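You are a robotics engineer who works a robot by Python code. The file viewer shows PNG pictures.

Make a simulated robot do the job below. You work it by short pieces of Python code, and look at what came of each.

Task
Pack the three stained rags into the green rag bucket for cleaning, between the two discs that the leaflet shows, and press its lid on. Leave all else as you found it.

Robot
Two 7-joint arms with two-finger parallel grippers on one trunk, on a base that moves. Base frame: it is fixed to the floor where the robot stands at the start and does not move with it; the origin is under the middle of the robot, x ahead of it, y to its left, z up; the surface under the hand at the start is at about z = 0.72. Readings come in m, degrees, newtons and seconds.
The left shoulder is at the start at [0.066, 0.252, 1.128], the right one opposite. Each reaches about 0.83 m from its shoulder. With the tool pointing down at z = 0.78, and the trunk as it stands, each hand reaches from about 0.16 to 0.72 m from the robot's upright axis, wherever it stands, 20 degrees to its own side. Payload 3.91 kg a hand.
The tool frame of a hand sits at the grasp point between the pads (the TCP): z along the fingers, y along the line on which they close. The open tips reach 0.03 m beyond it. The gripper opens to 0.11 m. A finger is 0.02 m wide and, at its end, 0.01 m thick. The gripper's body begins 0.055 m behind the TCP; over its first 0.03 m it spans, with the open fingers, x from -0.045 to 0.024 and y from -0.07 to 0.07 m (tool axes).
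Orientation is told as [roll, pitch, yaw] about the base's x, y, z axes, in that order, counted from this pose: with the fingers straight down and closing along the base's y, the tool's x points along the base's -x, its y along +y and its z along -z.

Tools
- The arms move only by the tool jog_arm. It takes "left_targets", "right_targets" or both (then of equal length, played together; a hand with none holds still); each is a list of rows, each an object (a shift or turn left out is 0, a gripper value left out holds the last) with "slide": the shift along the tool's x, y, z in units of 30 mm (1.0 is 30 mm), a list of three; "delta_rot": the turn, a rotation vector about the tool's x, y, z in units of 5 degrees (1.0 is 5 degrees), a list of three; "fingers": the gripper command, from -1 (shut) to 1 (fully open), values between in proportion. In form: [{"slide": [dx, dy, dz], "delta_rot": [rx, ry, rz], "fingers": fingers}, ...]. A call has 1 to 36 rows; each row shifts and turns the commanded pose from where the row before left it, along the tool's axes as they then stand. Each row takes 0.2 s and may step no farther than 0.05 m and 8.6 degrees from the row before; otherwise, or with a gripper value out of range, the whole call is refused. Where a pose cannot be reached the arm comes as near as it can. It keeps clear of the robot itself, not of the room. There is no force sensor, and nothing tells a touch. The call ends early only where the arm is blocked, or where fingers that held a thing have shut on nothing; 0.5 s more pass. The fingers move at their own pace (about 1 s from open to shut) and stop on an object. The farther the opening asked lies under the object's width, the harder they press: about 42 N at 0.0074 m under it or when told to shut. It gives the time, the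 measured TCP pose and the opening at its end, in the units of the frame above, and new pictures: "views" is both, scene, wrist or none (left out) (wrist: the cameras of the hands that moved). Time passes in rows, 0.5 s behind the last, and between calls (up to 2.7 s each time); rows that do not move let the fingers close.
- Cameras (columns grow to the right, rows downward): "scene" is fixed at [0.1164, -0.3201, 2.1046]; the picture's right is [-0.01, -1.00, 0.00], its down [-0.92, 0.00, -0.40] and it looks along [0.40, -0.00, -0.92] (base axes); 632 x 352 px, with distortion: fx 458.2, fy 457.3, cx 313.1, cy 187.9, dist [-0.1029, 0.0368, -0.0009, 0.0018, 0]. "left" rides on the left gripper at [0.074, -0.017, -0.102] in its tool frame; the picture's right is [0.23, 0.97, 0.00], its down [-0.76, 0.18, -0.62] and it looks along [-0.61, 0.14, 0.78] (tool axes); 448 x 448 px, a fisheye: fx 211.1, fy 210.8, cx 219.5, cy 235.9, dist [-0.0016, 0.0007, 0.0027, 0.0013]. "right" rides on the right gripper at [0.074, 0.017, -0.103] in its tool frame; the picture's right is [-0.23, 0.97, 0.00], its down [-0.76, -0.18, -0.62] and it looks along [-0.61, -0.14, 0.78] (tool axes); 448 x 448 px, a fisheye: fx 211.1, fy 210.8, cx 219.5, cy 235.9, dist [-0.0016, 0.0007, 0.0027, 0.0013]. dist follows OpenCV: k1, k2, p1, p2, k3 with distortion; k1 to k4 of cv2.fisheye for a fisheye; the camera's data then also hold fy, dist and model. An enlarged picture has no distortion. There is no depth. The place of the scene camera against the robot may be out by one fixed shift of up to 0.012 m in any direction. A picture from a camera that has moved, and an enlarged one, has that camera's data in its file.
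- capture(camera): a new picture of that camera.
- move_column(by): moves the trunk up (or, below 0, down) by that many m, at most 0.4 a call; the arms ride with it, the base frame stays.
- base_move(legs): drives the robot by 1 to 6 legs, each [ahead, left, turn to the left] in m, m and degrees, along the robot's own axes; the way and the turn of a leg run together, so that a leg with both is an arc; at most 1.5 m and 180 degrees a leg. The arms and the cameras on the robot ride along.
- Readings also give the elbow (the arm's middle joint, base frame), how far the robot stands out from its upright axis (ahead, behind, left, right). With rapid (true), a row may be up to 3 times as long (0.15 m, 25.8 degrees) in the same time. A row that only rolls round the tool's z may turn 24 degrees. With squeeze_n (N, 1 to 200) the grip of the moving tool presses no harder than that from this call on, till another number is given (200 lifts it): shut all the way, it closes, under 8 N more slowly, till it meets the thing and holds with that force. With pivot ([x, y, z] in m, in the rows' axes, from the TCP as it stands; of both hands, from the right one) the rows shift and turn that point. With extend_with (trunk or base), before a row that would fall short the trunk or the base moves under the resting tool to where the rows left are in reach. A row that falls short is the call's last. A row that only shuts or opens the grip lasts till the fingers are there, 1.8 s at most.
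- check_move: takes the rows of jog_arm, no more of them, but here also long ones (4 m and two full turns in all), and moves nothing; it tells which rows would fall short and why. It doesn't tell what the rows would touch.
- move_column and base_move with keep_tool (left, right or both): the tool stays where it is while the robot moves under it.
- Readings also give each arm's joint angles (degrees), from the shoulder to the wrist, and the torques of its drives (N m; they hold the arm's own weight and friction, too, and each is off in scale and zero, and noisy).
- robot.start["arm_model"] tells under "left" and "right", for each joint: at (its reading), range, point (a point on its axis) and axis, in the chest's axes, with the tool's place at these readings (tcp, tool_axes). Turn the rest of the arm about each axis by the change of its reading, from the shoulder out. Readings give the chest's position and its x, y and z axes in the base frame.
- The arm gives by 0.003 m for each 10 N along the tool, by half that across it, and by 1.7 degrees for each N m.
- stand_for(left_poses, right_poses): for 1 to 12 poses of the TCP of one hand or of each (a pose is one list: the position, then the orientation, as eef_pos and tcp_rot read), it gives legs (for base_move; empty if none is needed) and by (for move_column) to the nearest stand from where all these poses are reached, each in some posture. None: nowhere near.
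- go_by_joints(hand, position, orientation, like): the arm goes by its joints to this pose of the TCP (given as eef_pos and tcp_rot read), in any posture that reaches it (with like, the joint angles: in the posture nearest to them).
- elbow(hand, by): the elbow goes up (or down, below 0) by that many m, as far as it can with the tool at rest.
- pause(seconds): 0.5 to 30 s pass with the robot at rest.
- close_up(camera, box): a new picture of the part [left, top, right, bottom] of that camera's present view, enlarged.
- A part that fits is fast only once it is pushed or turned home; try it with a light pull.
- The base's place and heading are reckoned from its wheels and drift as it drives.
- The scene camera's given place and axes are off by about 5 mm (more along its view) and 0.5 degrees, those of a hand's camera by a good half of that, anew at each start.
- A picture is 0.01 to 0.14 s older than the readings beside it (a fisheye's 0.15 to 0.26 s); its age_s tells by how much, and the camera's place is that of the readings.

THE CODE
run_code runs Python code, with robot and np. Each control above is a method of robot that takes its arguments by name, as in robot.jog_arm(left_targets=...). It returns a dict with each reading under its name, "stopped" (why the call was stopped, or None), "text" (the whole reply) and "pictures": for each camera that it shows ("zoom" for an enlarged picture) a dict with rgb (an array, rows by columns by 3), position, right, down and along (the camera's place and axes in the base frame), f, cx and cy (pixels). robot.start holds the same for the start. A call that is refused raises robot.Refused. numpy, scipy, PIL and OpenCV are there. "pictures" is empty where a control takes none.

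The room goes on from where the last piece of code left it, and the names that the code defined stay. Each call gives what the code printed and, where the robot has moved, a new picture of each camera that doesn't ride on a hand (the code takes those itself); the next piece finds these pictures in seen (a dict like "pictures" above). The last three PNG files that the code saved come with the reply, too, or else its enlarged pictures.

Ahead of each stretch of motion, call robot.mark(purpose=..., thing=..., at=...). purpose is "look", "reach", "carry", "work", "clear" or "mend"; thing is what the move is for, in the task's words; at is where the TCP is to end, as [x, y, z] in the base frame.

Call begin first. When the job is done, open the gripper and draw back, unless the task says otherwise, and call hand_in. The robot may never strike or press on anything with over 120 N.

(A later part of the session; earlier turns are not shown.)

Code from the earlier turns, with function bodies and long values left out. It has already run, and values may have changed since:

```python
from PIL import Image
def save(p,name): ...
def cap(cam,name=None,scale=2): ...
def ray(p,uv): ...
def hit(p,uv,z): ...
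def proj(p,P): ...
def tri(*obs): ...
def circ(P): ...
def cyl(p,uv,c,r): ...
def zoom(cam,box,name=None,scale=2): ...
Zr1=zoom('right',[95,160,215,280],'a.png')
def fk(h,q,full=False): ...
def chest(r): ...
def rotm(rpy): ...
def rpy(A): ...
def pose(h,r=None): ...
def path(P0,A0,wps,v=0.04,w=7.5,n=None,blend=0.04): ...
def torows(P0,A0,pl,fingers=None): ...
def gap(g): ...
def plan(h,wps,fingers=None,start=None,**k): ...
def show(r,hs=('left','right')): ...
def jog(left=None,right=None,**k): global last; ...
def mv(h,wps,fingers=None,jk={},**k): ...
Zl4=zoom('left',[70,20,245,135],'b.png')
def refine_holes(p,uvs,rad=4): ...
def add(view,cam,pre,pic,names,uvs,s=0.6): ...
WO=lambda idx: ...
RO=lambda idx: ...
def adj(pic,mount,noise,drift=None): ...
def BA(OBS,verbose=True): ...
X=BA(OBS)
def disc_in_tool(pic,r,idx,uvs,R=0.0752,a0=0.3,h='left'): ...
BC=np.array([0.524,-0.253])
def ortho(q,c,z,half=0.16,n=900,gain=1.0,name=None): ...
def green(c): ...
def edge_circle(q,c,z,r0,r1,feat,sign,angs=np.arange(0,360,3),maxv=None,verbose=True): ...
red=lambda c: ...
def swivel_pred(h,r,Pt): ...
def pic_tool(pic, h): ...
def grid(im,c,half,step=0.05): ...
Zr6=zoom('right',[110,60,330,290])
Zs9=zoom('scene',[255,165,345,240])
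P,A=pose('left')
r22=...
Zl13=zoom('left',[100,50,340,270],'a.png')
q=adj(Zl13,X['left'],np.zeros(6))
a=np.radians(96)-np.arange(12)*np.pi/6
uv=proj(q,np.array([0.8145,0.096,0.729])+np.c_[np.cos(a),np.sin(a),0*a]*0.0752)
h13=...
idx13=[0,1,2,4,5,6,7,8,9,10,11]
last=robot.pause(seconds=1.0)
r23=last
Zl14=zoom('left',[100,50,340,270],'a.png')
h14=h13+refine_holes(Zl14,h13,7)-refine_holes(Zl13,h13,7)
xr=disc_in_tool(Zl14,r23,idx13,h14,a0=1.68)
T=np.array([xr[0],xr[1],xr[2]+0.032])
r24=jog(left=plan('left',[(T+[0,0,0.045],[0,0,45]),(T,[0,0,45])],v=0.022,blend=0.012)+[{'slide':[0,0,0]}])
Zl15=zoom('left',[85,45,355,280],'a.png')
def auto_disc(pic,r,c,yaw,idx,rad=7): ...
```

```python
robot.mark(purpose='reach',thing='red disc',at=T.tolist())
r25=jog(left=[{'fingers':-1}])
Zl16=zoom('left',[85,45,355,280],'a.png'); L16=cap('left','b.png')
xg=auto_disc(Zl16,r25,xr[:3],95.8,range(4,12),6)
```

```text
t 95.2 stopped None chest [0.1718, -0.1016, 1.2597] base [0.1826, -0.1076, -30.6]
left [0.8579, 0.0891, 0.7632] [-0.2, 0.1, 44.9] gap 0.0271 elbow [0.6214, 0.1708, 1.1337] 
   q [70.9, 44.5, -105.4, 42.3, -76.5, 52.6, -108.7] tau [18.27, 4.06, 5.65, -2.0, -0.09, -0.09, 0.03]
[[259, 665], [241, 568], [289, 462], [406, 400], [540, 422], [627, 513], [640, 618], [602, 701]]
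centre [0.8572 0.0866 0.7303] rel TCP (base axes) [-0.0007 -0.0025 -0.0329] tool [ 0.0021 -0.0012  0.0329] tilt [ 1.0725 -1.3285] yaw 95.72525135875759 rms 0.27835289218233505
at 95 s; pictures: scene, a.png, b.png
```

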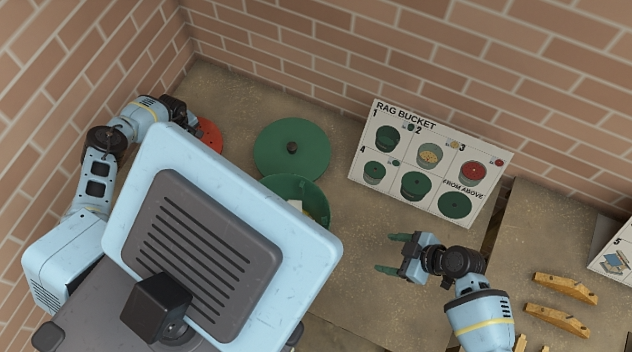

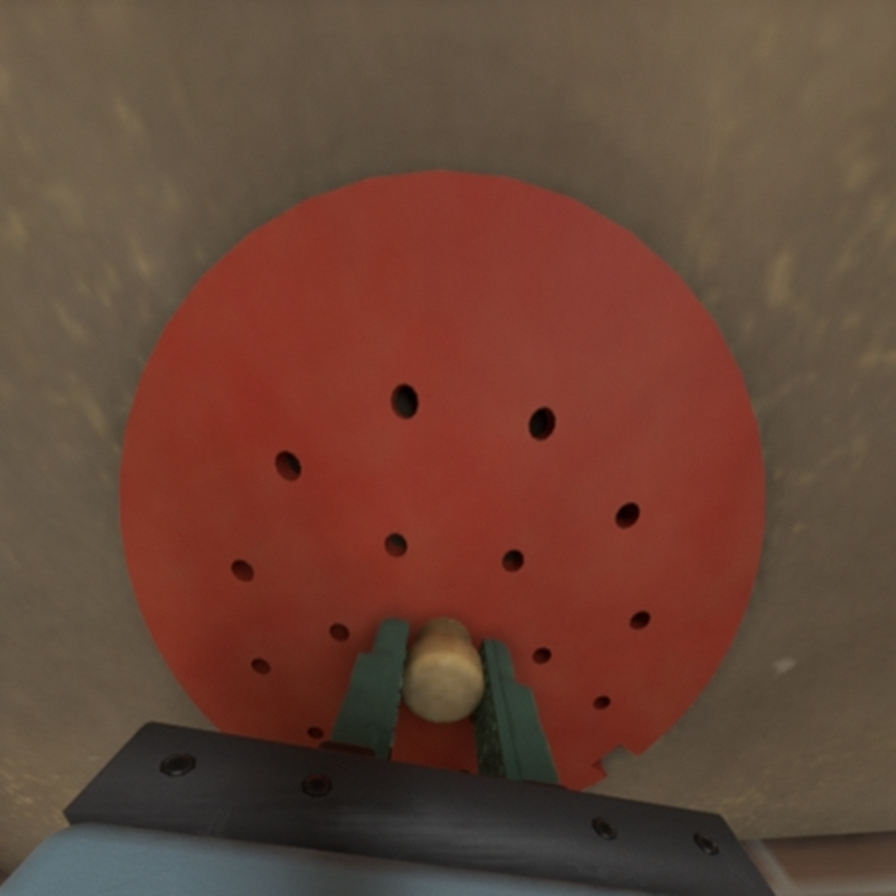

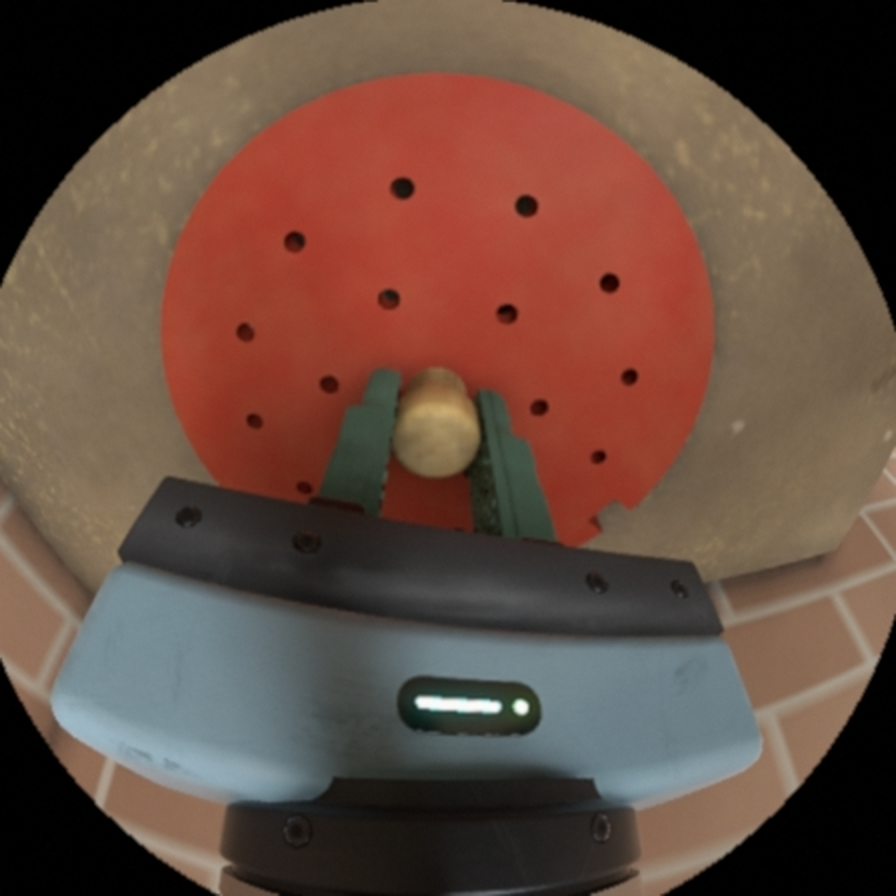

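```python
h16=np.array([(316,733),(261,666),(242,570),(288,465),(404,401),(542,423),(627,515),(640,620),(602,703)])/2-.25
xg=disc_in_tool(Zl16,r25,range(3,12),h16,a0=1.67)
q=adj(Zl16,X['left'],np.zeros(6))
N=hit(q,np.array([(619,745),(638,756),(593,765),(608,777)])/2-.25,xg[2])-xg[:3]; an=np.degrees(np.arctan2(N[:,1],N[:,0])); print(an,np.linalg.norm(N,axis=1))
Pp,Ap=pic_tool(Zl16,'left'); off=(xg[:3]-Pp)@Ap; yf=-24.8-(an.mean()-rpy(Ap)[2]); print(off,yf)
Af=rotm([0,0,yf]); T=np.r_[BC,0.946]-Af@off; print(T)
P,A=pose('left')
rows=plan('left',[(P+[-0.005,0,0.08],None),([0.76,-0.02,1.02],[0,0,10]),([T[0],T[1],1.02],[0,0,yf]),(T,None)],v=0.036,w=8,blend=0.03)+[{'slide':[0,0,0]}]*2
c=robot.check_move(left_targets=rows); print(c['text'],len(rows))
if 'every row' in c['text']:
    robot.mark(purpose='carry',thing='red disc',at=[T[0],T[1],0.93])
    r26=jog(left=rows)
    L17=cap('left','a.png'); Zs11=zoom('scene',[255,160,345,235],'b.png'); Zl17=zoom('left',[85,45,355,280]); zoom('right',[150,150,310,270],'c.png')
```

```text
centre [0.8575 0.0868 0.7306] rel TCP (base axes) [-0.0004 -0.0023 -0.0326] tool [ 0.0019 -0.0012  0.0327] tilt [ 0.5635 -0.4206] yaw 95.9401199322649 rms 0.14829601547578847
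[115.56   115.5314 106.1555 106.169 ] [0.0999 0.1134 0.1009 0.114 ]
[ 0.002  -0.001   0.0317] -90.75639629732177
[ 0.525  -0.255   0.9777]
every row is in reach 27
t 100.6 stopped None chest [0.1719, -0.102, 1.2609] base [0.1826, -0.1075, -30.6]
left [0.5231, -0.2562, 0.976] [0.3, 0.0, -90.6] gap 0.0271 elbow [0.6397, 0.0152, 1.2522] 
   q [97.8, 19.9, -106.5, 107.5, -94.9, 74.2, -151.8] tau [17.67, -0.95, 9.48, -0.22, -0.07, -0.15, 0.03]
at 101 s; pictures: scene, a.png, b.png, c.png
```

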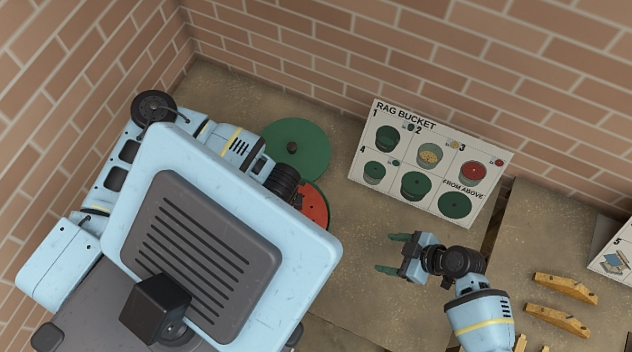

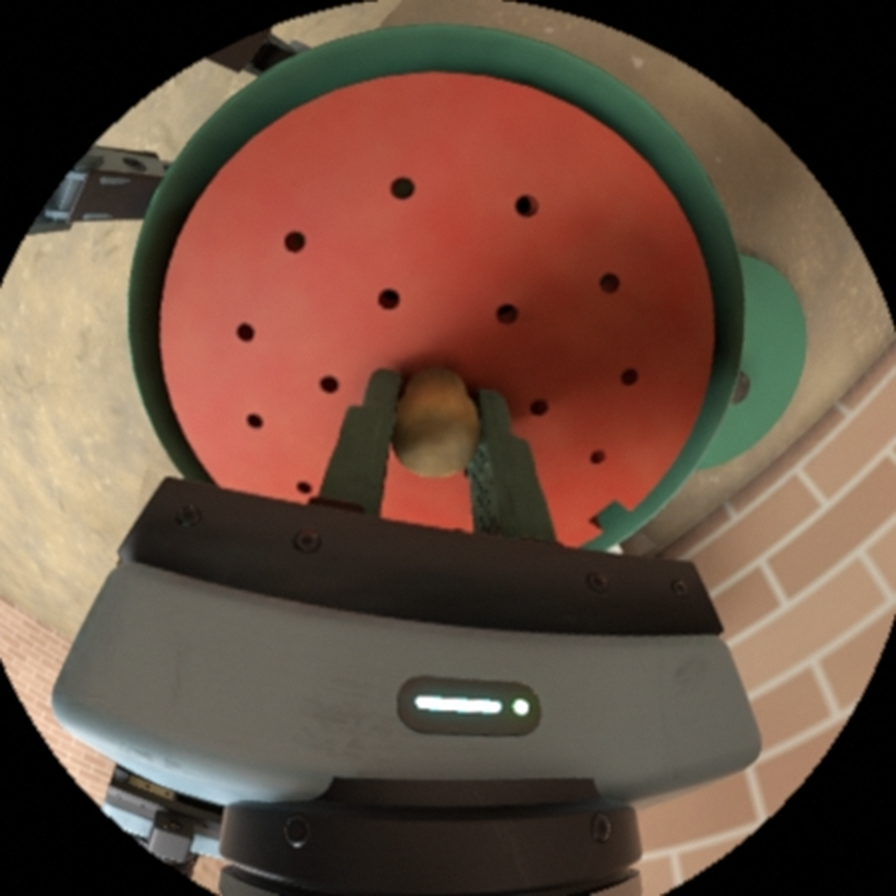

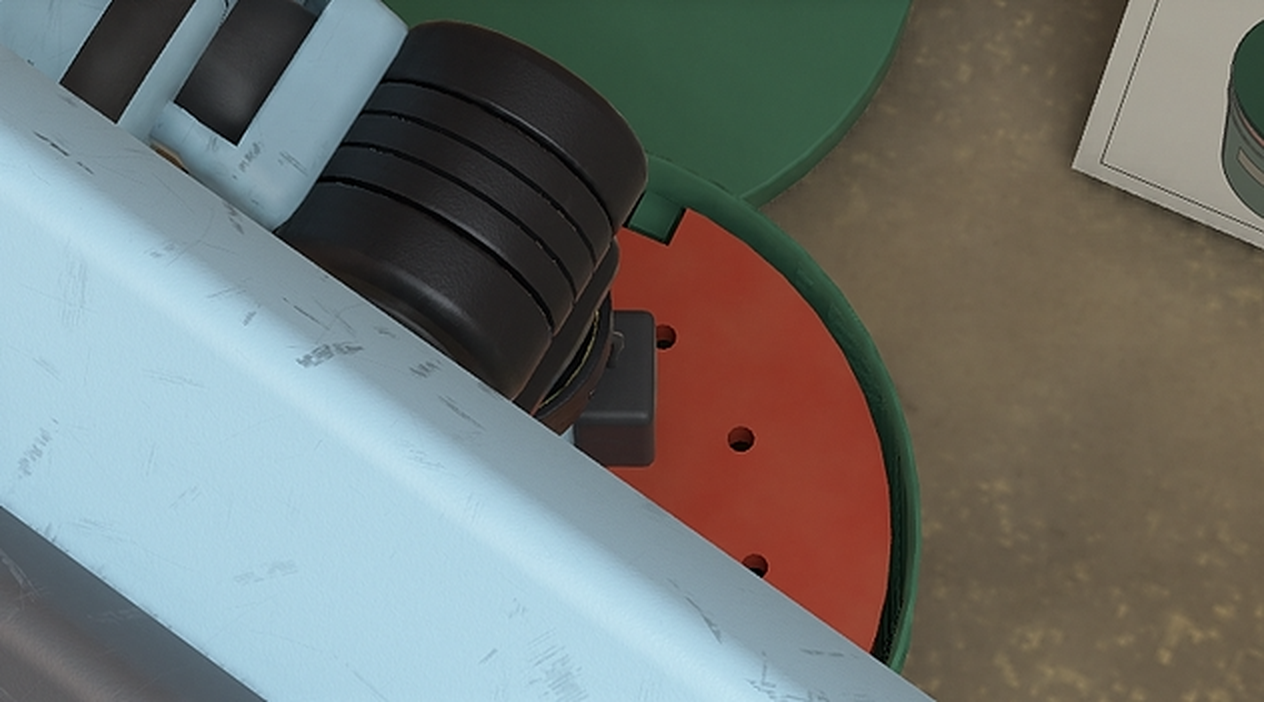

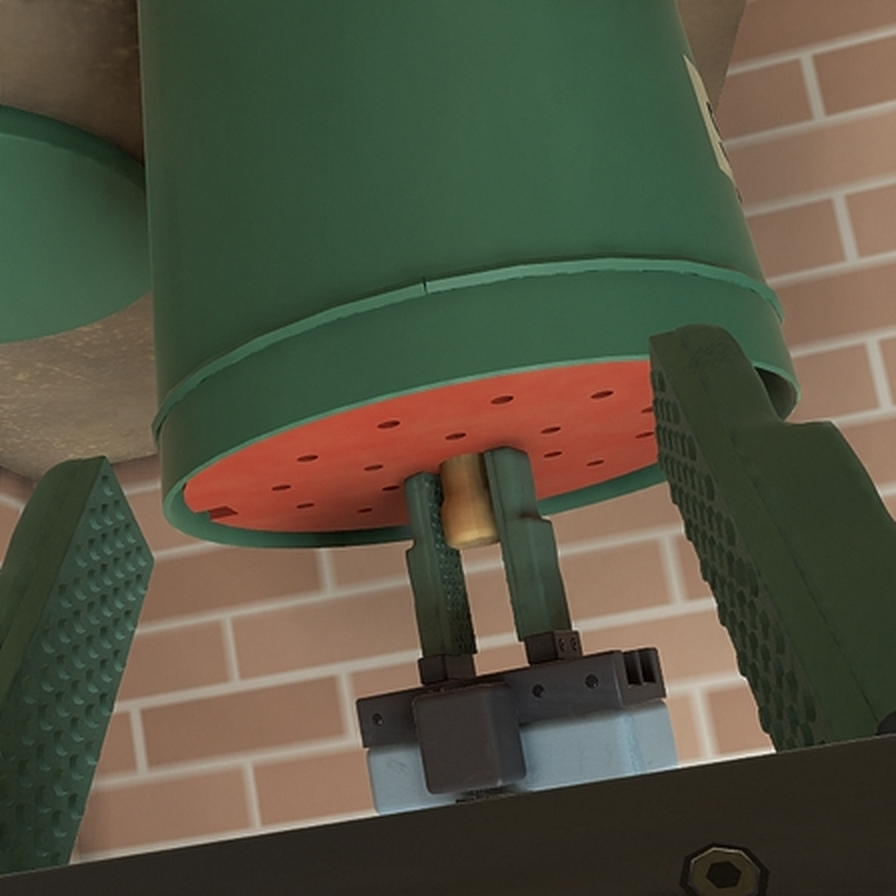

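```python
q=adj(L17,X['left'],np.zeros(6)); Pp,Ap=pic_tool(L17,'left'); print(Pp,rpy(Ap))
xd=disc_in_tool(Zl17,r26,range(3,12),h16+np.median(refine_holes(Zl17,h16,7)-refine_holes(Zl16,h16,7),axis=0),a0=-0.7)
edge_circle(q,BC,xd[2],0.105,0.122,green,1)
for z in (0.945,0.947,0.949): edge_circle(q,BC,z,0.118,0.14,red,1)
for z in (0.945,0.947,0.949): edge_circle(q,BC,z,0.118,0.14,green,-1)
S=lambda p:adj(p,X['scene'],X['vS'],X['drift'])
c=(0.62,-0.30)
a=ortho(S(Zs9),c,0.92,half=0.04,n=600,gain=1.5); b=ortho(S(Zs11),c,0.944,half=0.04,n=600,gain=1.5)
Image.fromarray(np.hstack([grid(a,c,0.04,0.01),grid(b,c,0.04,0.01)])).save('a.png')
ortho(q,BC,0.945,half=0.14,name='b.png',gain=1.4)
# rib top inner edge from two right views
print(tri((adj(Zr1,X['right'],X['vR1'],X['drift']),(708/2,680/2)),(adj(Zr6,X['right'],np.zeros(6)),(366/2,764/2)),(adj(Zl4,X['left'],X['vL2']),(616/2,530/2))))
```

```text
[ 0.5235 -0.2563  0.974 ] [  0.0497  -0.0269 -90.6122]
centre [ 0.5223 -0.2546  0.9425] rel TCP (base axes) [-0.0008  0.0016 -0.0335] tool [ 0.0016 -0.001   0.0335] tilt [-0.8312 -0.3295] yaw -39.605898246359196 rms 0.14576889400792498
z 0.9424711946231052 c [ 0.5219 -0.2554] r 0.1147 sd 0.0004 n 84/85
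z 0.945 c [ 0.5206 -0.2512] r 0.1260 sd 0.0005 n 70/76
z 0.947 c [ 0.5203 -0.2501] r 0.1241 sd 0.0005 n 67/73
z 0.949 c [ 0.5205 -0.2497] r 0.1226 sd 0.0004 n 60/68
z 0.945 c [ 0.521  -0.2515] r 0.1259 sd 0.0004 n 56/77
z 0.947 c [ 0.5209 -0.2505] r 0.1241 sd 0.0004 n 53/72
z 0.949 c [ 0.521 -0.25 ] r 0.1227 sd 0.0004 n 52/69
(array([ 0.6183, -0.2969,  0.924 ]), [0.0001, 0.0033, 0.0032])
at 101 s; pictures: a.png, b.png
```

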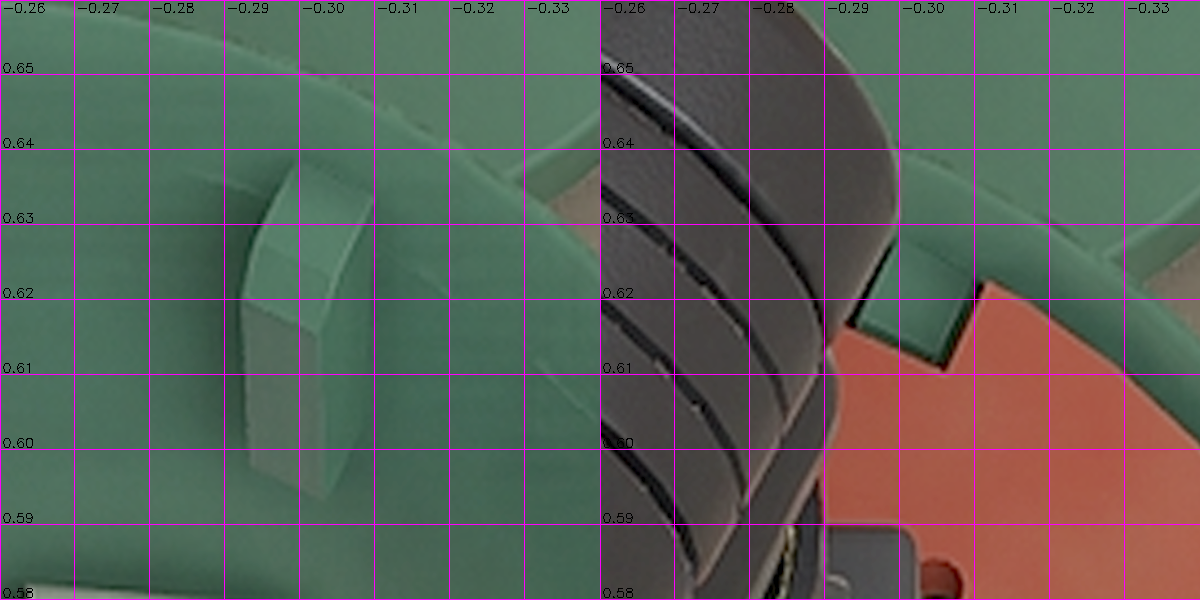

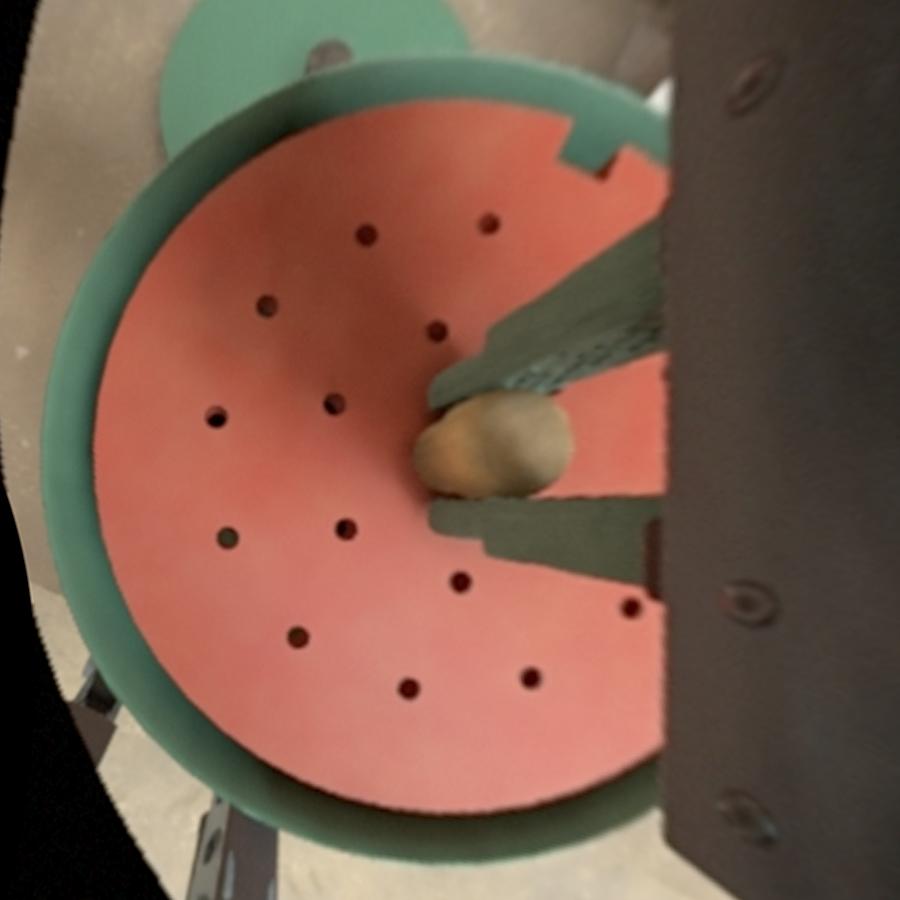

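```python
P,A=pose('left'); A=rotm([0.1,0,-90.6])
d=np.array([-0.0008,0.0036,0])
r27=jog(left=plan('left',[(P+d+[0,0,-0.004],None),(P+d+[0,0,-0.026],None)],start=(P,A),v=0.007,blend=0.002)+[{'slide':[0,0,0]}])
def look_red(r):
    global L17,Zl17,Zs11,xd
    L17=cap('left'); Zs11=zoom('scene',[255,160,345,235],'b.png'); Zl17=zoom('left',[85,45,355,280],'c.png')
    q=adj(L17,X['left'],np.zeros(6)); Pp,Ap=pic_tool(L17,'left'); print(Pp,rpy(Ap))
    sh=refine_holes(Zl17,h16,7)-refine_holes(Zl16,h16,7); print('hole shift',np.round(sh,1).tolist())
    xd=disc_in_tool(Zl17,r,range(3,12),h16+np.median(sh,axis=0),a0=-0.7)
    edge_circle(q,BC,xd[2],0.105,0.122,green,1)
    for z in (0.945,0.947): edge_circle(q,BC,z,0.118,0.14,red,1)
    ortho(q,BC,xd[2],half=0.15,name='a.png',gain=1.5)
look_red(r27)
```

```text
t 102.1 stopped None chest [0.172, -0.102, 1.2608] base [0.1826, -0.1076, -30.6]
left [0.5238, -0.2534, 0.9499] [0.2, 0.0, -90.5] gap 0.0271 elbow [0.6368, 0.0159, 1.2369] 
   q [95.4, 19.9, -108.3, 106.7, -97.8, 72.4, -151.6] tau [18.1, -1.16, 9.14, 0.89, -0.12, -0.05, -0.05]
[ 0.5254 -0.254   0.9492] [  0.0225   0.0422 -90.4365]
hole shift [[0.1, -0.4], [0.3, 0.2], [0.2, 0.7], [-0.4, 1.0], [-0.3, 0.5], [-1.1, 0.5], [0.1, 0.2], [-0.7, 0.2], [-0.9, 0.3]]
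centre [ 0.5243 -0.2523  0.9177] rel TCP (base axes) [ 0.0005  0.0011 -0.0322] tool [0.0012 0.0003 0.0322] tilt [-0.7478 -0.3258] yaw -39.41980751560589 rms 0.1488946222066972
z 0.917659844013648 c [ 0.5237 -0.2529] r 0.1145 sd 0.0003 n 80/84
z 0.945 c [ 0.5225 -0.2527] r 0.1257 sd 0.0005 n 57/79
z 0.947 c [ 0.5223 -0.2516] r 0.1235 sd 0.0005 n 54/75
at 102 s; pictures: scene, b.png, c.png, a.png
```

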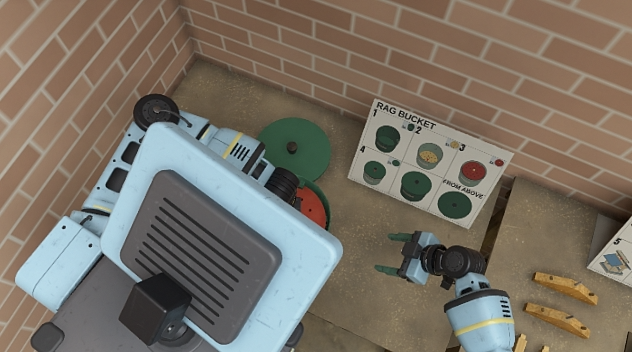

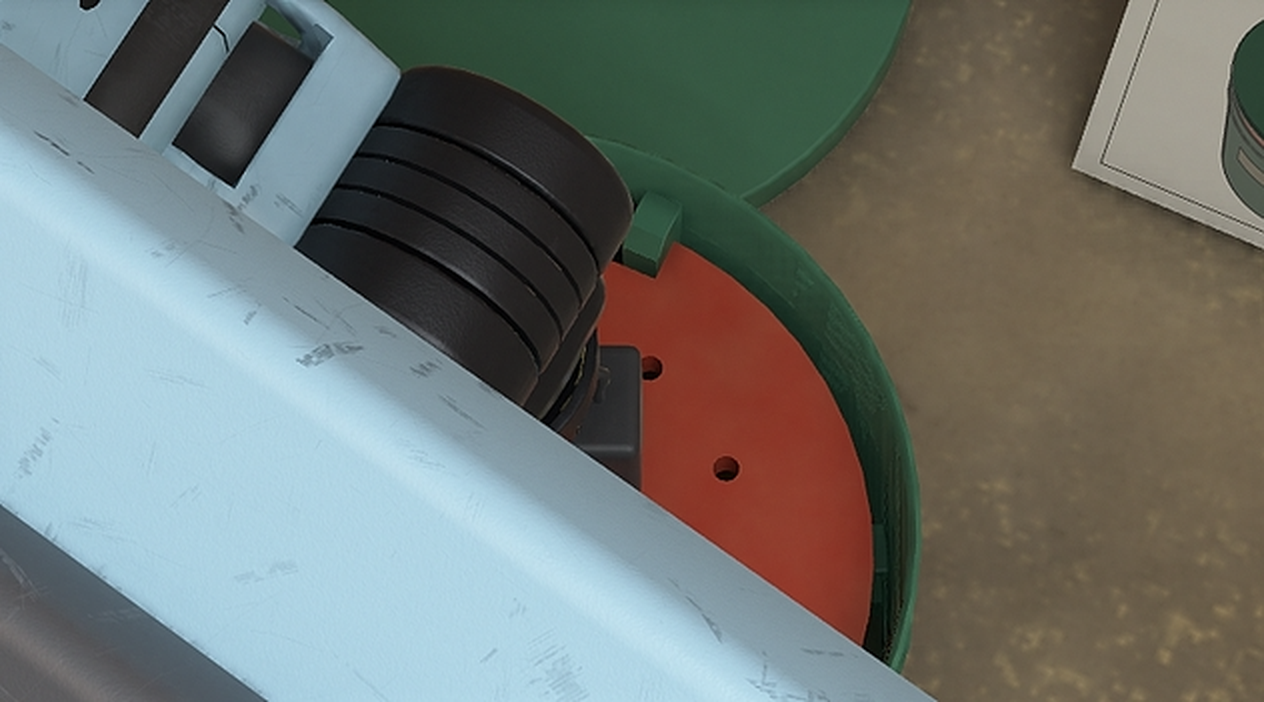

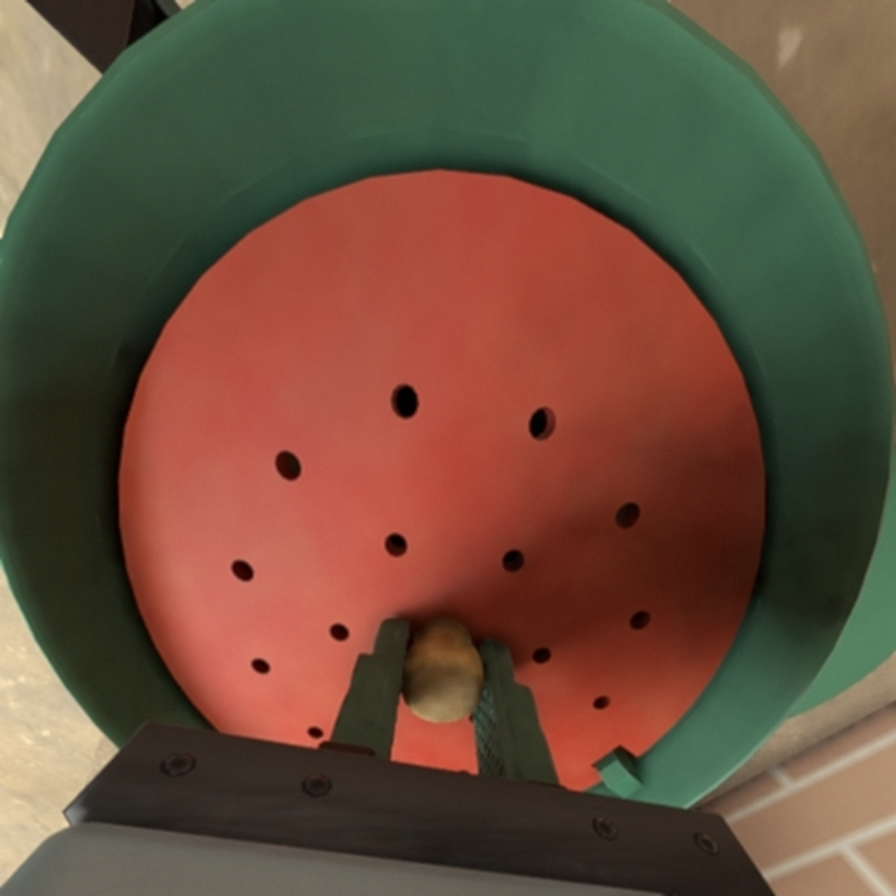

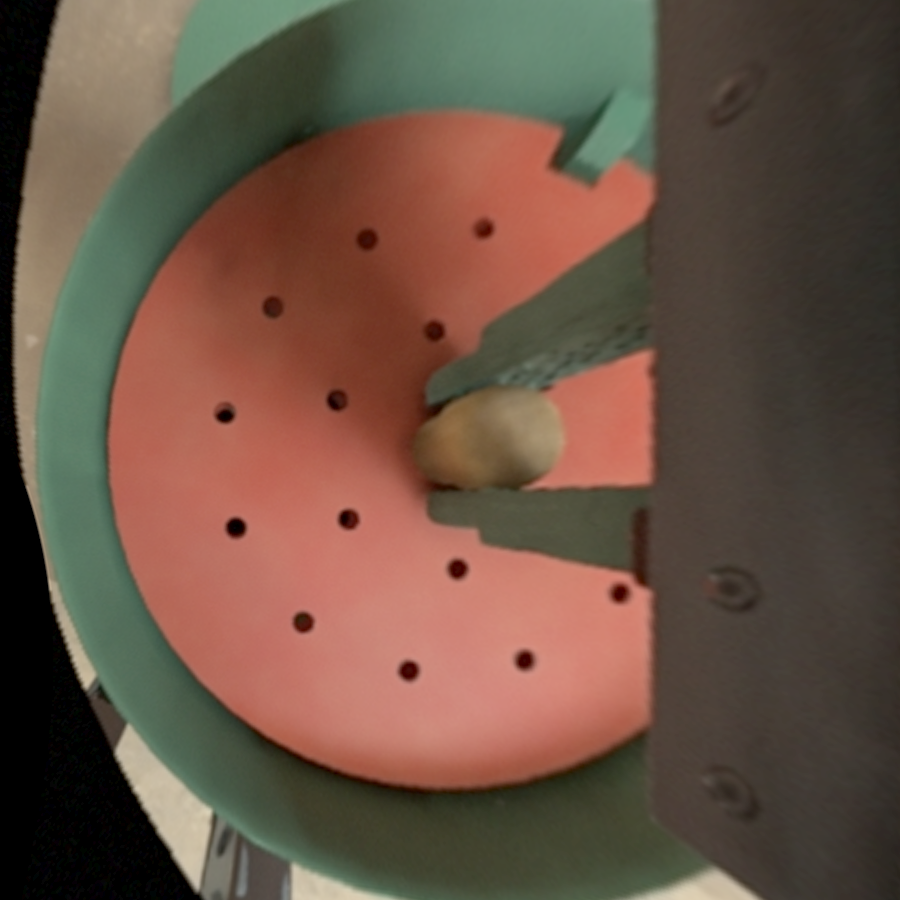

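```python
P,A=pose('left'); A=rotm([0.1,0,-90.6])
d=np.array([-0.001,0.0003,0])
robot.mark(purpose='work',thing='red disc',at=[0.523,-0.253,0.926])
r28=jog(left=plan('left',[(P+d+[0,0,-0.003],None),(P+d+[0,0,-0.029],None)],start=(P,A),v=0.007,blend=0.002)+[{'slide':[0,0,0]}])
look_red(r28)
def force(r,r0,h='left'):
    cp,cR=chest(r); q0=np.array(r[h+'_joint angles'],float); P0=fk(h,q0)[0]
    J=np.array([cR@(fk(h,q0+np.eye(7)[i]*0.01)[0]-P0)/np.radians(0.01) for i in range(7)])
    return np.linalg.lstsq(J,np.array(r[h+'_joint torques'])-r0[h+'_joint torques'],rcond=None)[0]
print('force',force(r28,r27))
```

```text
t 103.8 stopped None chest [0.171, -0.0999, 1.2618] base [0.1827, -0.1075, -30.6]
left [0.5224, -0.2539, 0.9292] [-0.1, -0.2, -90.5] gap 0.0271 elbow [0.6387, 0.0135, 1.2264] 
   q [93.7, 19.1, -110.4, 105.1, -99.5, 70.1, -151.7] tau [11.51, -1.78, 4.89, 0.22, 0.13, -0.36, -0.1]
[ 0.523  -0.2521  0.9278] [ -0.0906  -0.0385 -90.5413]
hole shift [[0.0, -0.3], [0.1, 0.2], [0.0, 0.6], [-0.4, 0.8], [-0.3, 0.5], [-1.1, 0.6], [0.3, 0.3], [-0.9, 0.1], [-1.0, 0.3]]
centre [ 0.5219 -0.2504  0.8963] rel TCP (base axes) [-0.0005  0.0035 -0.0329] tool [ 0.0036 -0.0005  0.0329] tilt [-0.8268 -0.2066] yaw -39.52325597326628 rms 0.14881007017668132
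z 0.8963375691028834 c [ 0.5212 -0.2509] r 0.1141 sd 0.0004 n 81/84
z 0.945 c [ 0.5219 -0.2531] r 0.1300 sd 0.0005 n 44/61
z 0.947 c [ 0.5218 -0.2518] r 0.1272 sd 0.0003 n 40/60
force [ -1.2473  -2.4316 -17.5444]
at 104 s; pictures: scene, b.png, c.png, a.png
```

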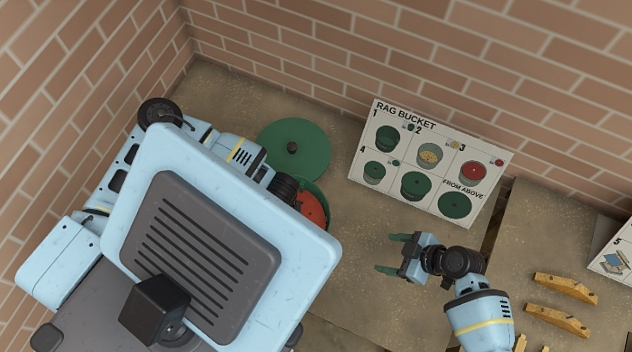

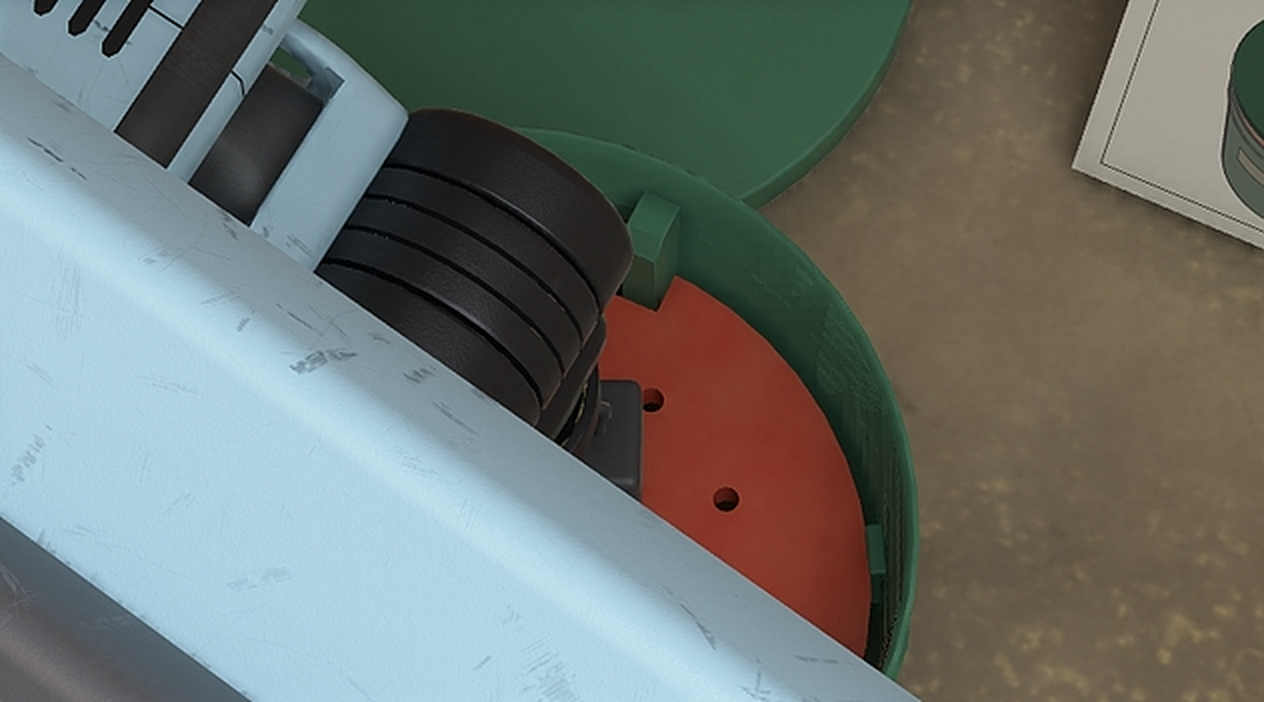

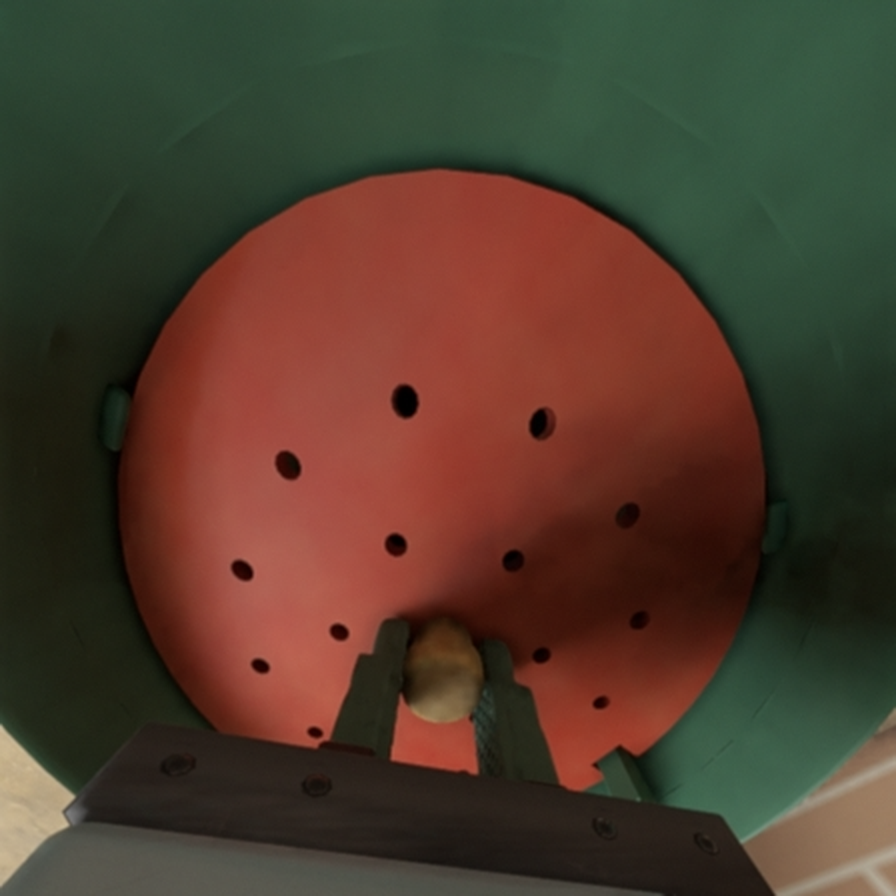

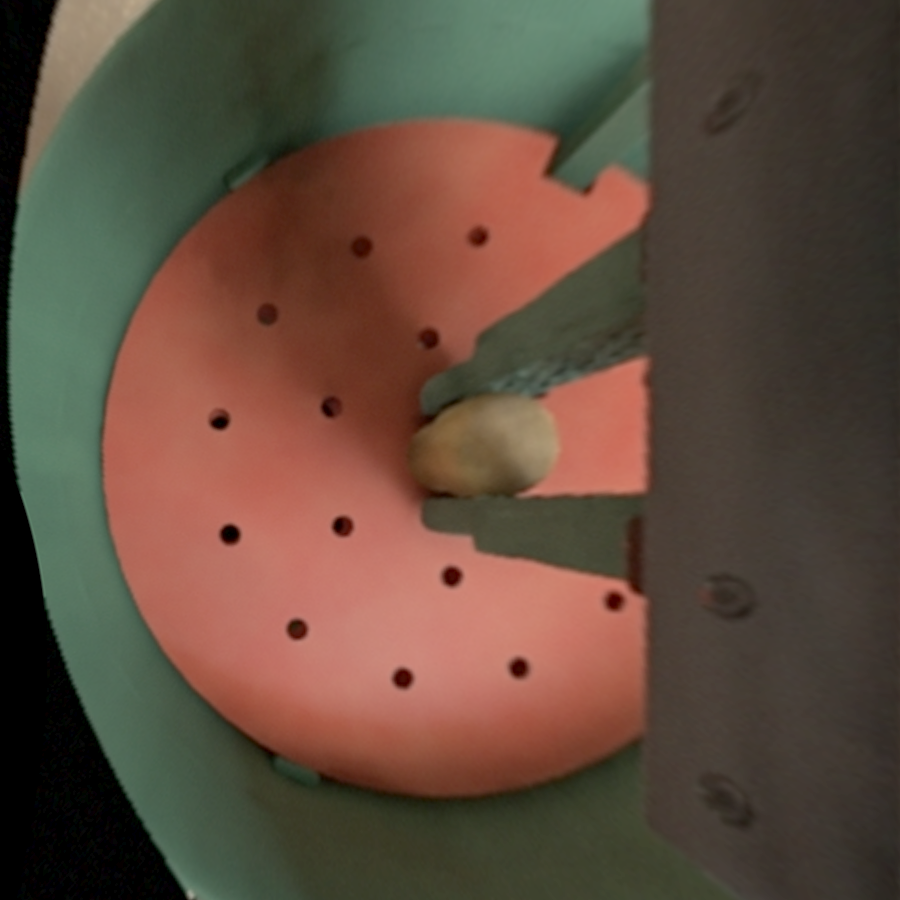

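```python
def sc_hole():
    z=zoom('scene',[255,160,345,235]); return z,refine_holes(z,[(726/2,499/2)],10)[0]
z0,u0=sc_hole()
def dz(mm,n=1): return [{'slide':[0,0,-mm/30/n]}]*n
r29=jog(left=dz(-5,2)+dz(0)); z1,u1=sc_hole(); print('force',force(r29,r27),u1-u0)
r30=jog(left=dz(15,4)+dz(0)); z2,u2=sc_hole(); print('force',force(r30,r27),u2-u0)
look_red(r30)
```

```text
t 104.6 stopped None chest [0.1705, -0.0994, 1.2618] base [0.1826, -0.1075, -30.6]
left [0.5224, -0.2539, 0.9292] [0.0, -0.2, -90.4] gap 0.0271 elbow [0.6387, 0.0135, 1.2264] 
   q [93.7, 19.0, -110.3, 105.0, -99.6, 70.1, -151.6] tau [8.04, -1.68, 1.16, -0.62, -0.48, -0.86, -0.01]
force [ -0.0219  -4.2755 -29.8069] [-0.0243  0.0219]
t 106.0 stopped None chest [0.1722, -0.1024, 1.2604] base [0.1826, -0.1075, -30.6]
left [0.523, -0.2536, 0.9323] [0.2, -0.1, -90.6] gap 0.0271 elbow [0.6339, 0.012, 1.2286] 
   q [94.2, 19.3, -110.0, 105.8, -99.3, 70.6, -151.4] tau [18.64, -1.0, 10.03, 1.05, 0.01, -0.03, -0.07]
force [-0.1941  0.326   2.3677] [-1.3994 -2.7809]
[ 0.523  -0.2526  0.9326] [  0.0553  -0.0539 -90.498 ]
hole shift [[-1.1, 0.8], [-0.1, 0.2], [-0.2, 0.6], [-0.5, 0.8], [-0.3, 0.3], [-1.0, 0.6], [0.1, 0.5], [-0.9, 0.1], [-1.2, 0.1]]
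centre [ 0.5217 -0.251   0.9012] rel TCP (base axes) [-0.0013  0.0026 -0.0311] tool [ 0.0026 -0.0014  0.0311] tilt [-0.8897 -0.3186] yaw -39.501745922571025 rms 0.14591756373305217
z 0.9011986510828043 c [ 0.521  -0.2513] r 0.1141 sd 0.0004 n 81/85
z 0.945 c [ 0.5223 -0.2565] r 0.1314 sd 0.0004 n 41/67
z 0.947 c [ 0.5215 -0.2539] r 0.1281 sd 0.0004 n 42/66
at 106 s; pictures: scene, b.png, c.png, a.png
```

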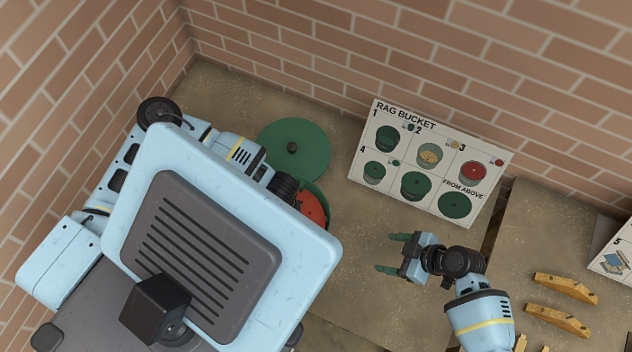

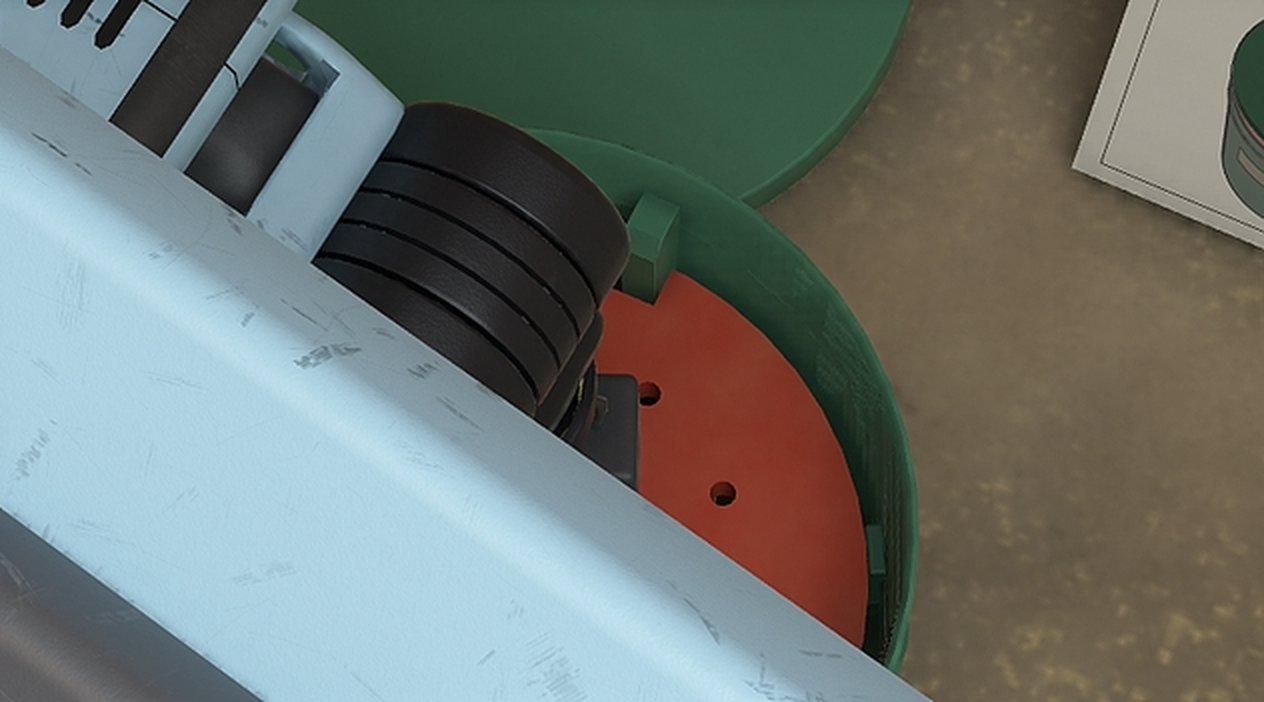

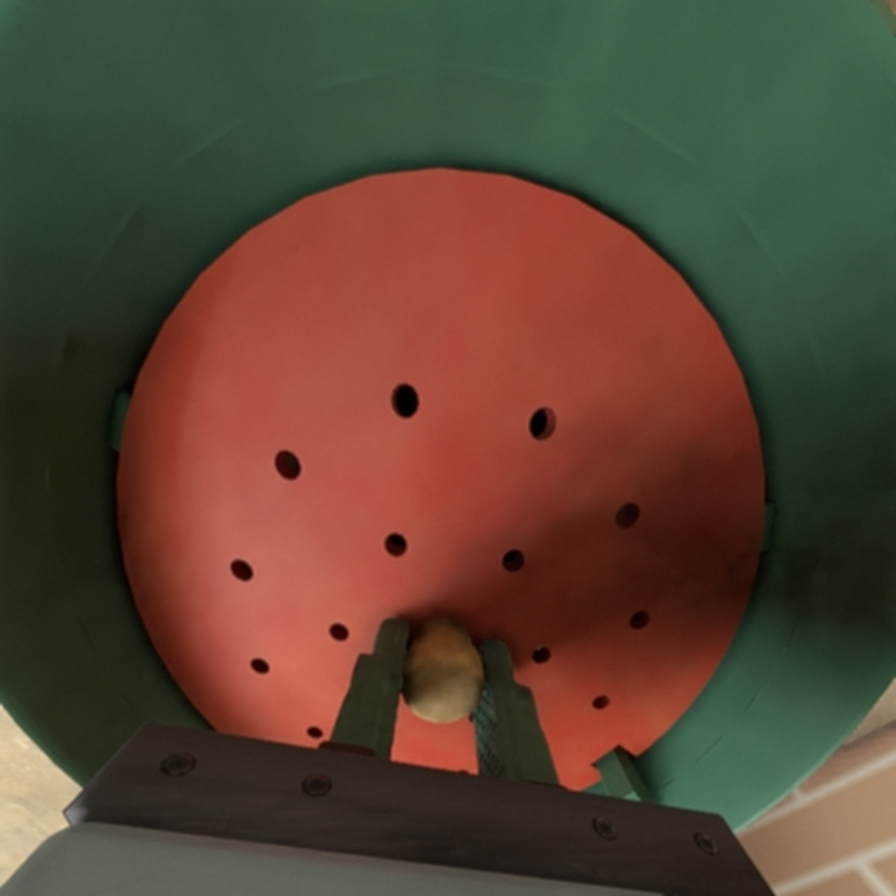

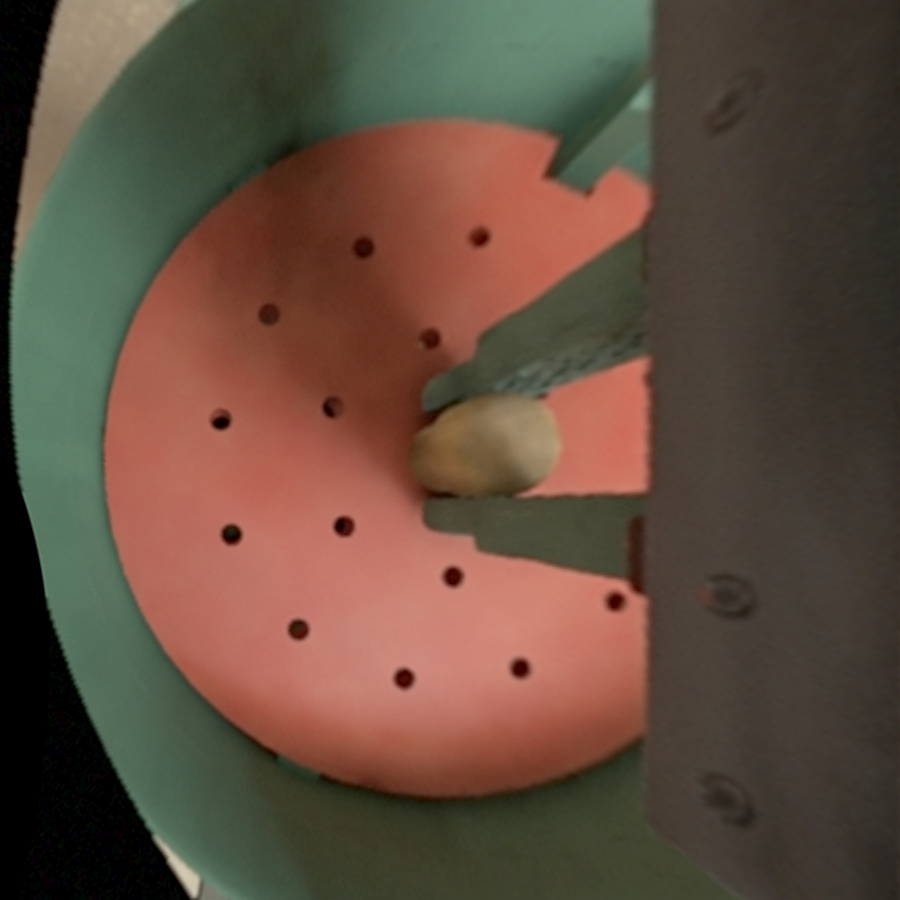

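```python
za=zoom('left',[275,225,345,290],'a.png')
zb=zoom('left',[135,105,175,185]) ; zb=zoom('left',[65,105,125,165],'b.png')
c=(0.615,-0.297)
ims=[grid(ortho(S(p),c,z,half=0.03,n=500,gain=1.5),c,0.03,0.01) for p,z in ((Zs9,0.895),(z1,0.895),(z2,0.8985))]
Image.fromarray(np.hstack(ims)).save('c.png')
for p,z in ((z1,0.894),(z2,0.8975)):
    edge_circle(S(p),BC,z,0.107,0.12,green,1,angs=np.arange(-100,-30,1.))
edge_circle(S(Zs9),BC,0.946,0.12,0.13,red,1,angs=np.arange(-110,-35,1.));
```

```text
z 0.894 c [ 0.5234 -0.2527] r 0.1137 sd 0.0002 n 70/70
z 0.8975 c [ 0.5238 -0.2515] r 0.1140 sd 0.0001 n 70/70
z 0.946 c [ 0.5268 -0.2574] r 0.1203 sd 0.0004 n 64/74
at 106 s; pictures: a.png, b.png, c.png
```

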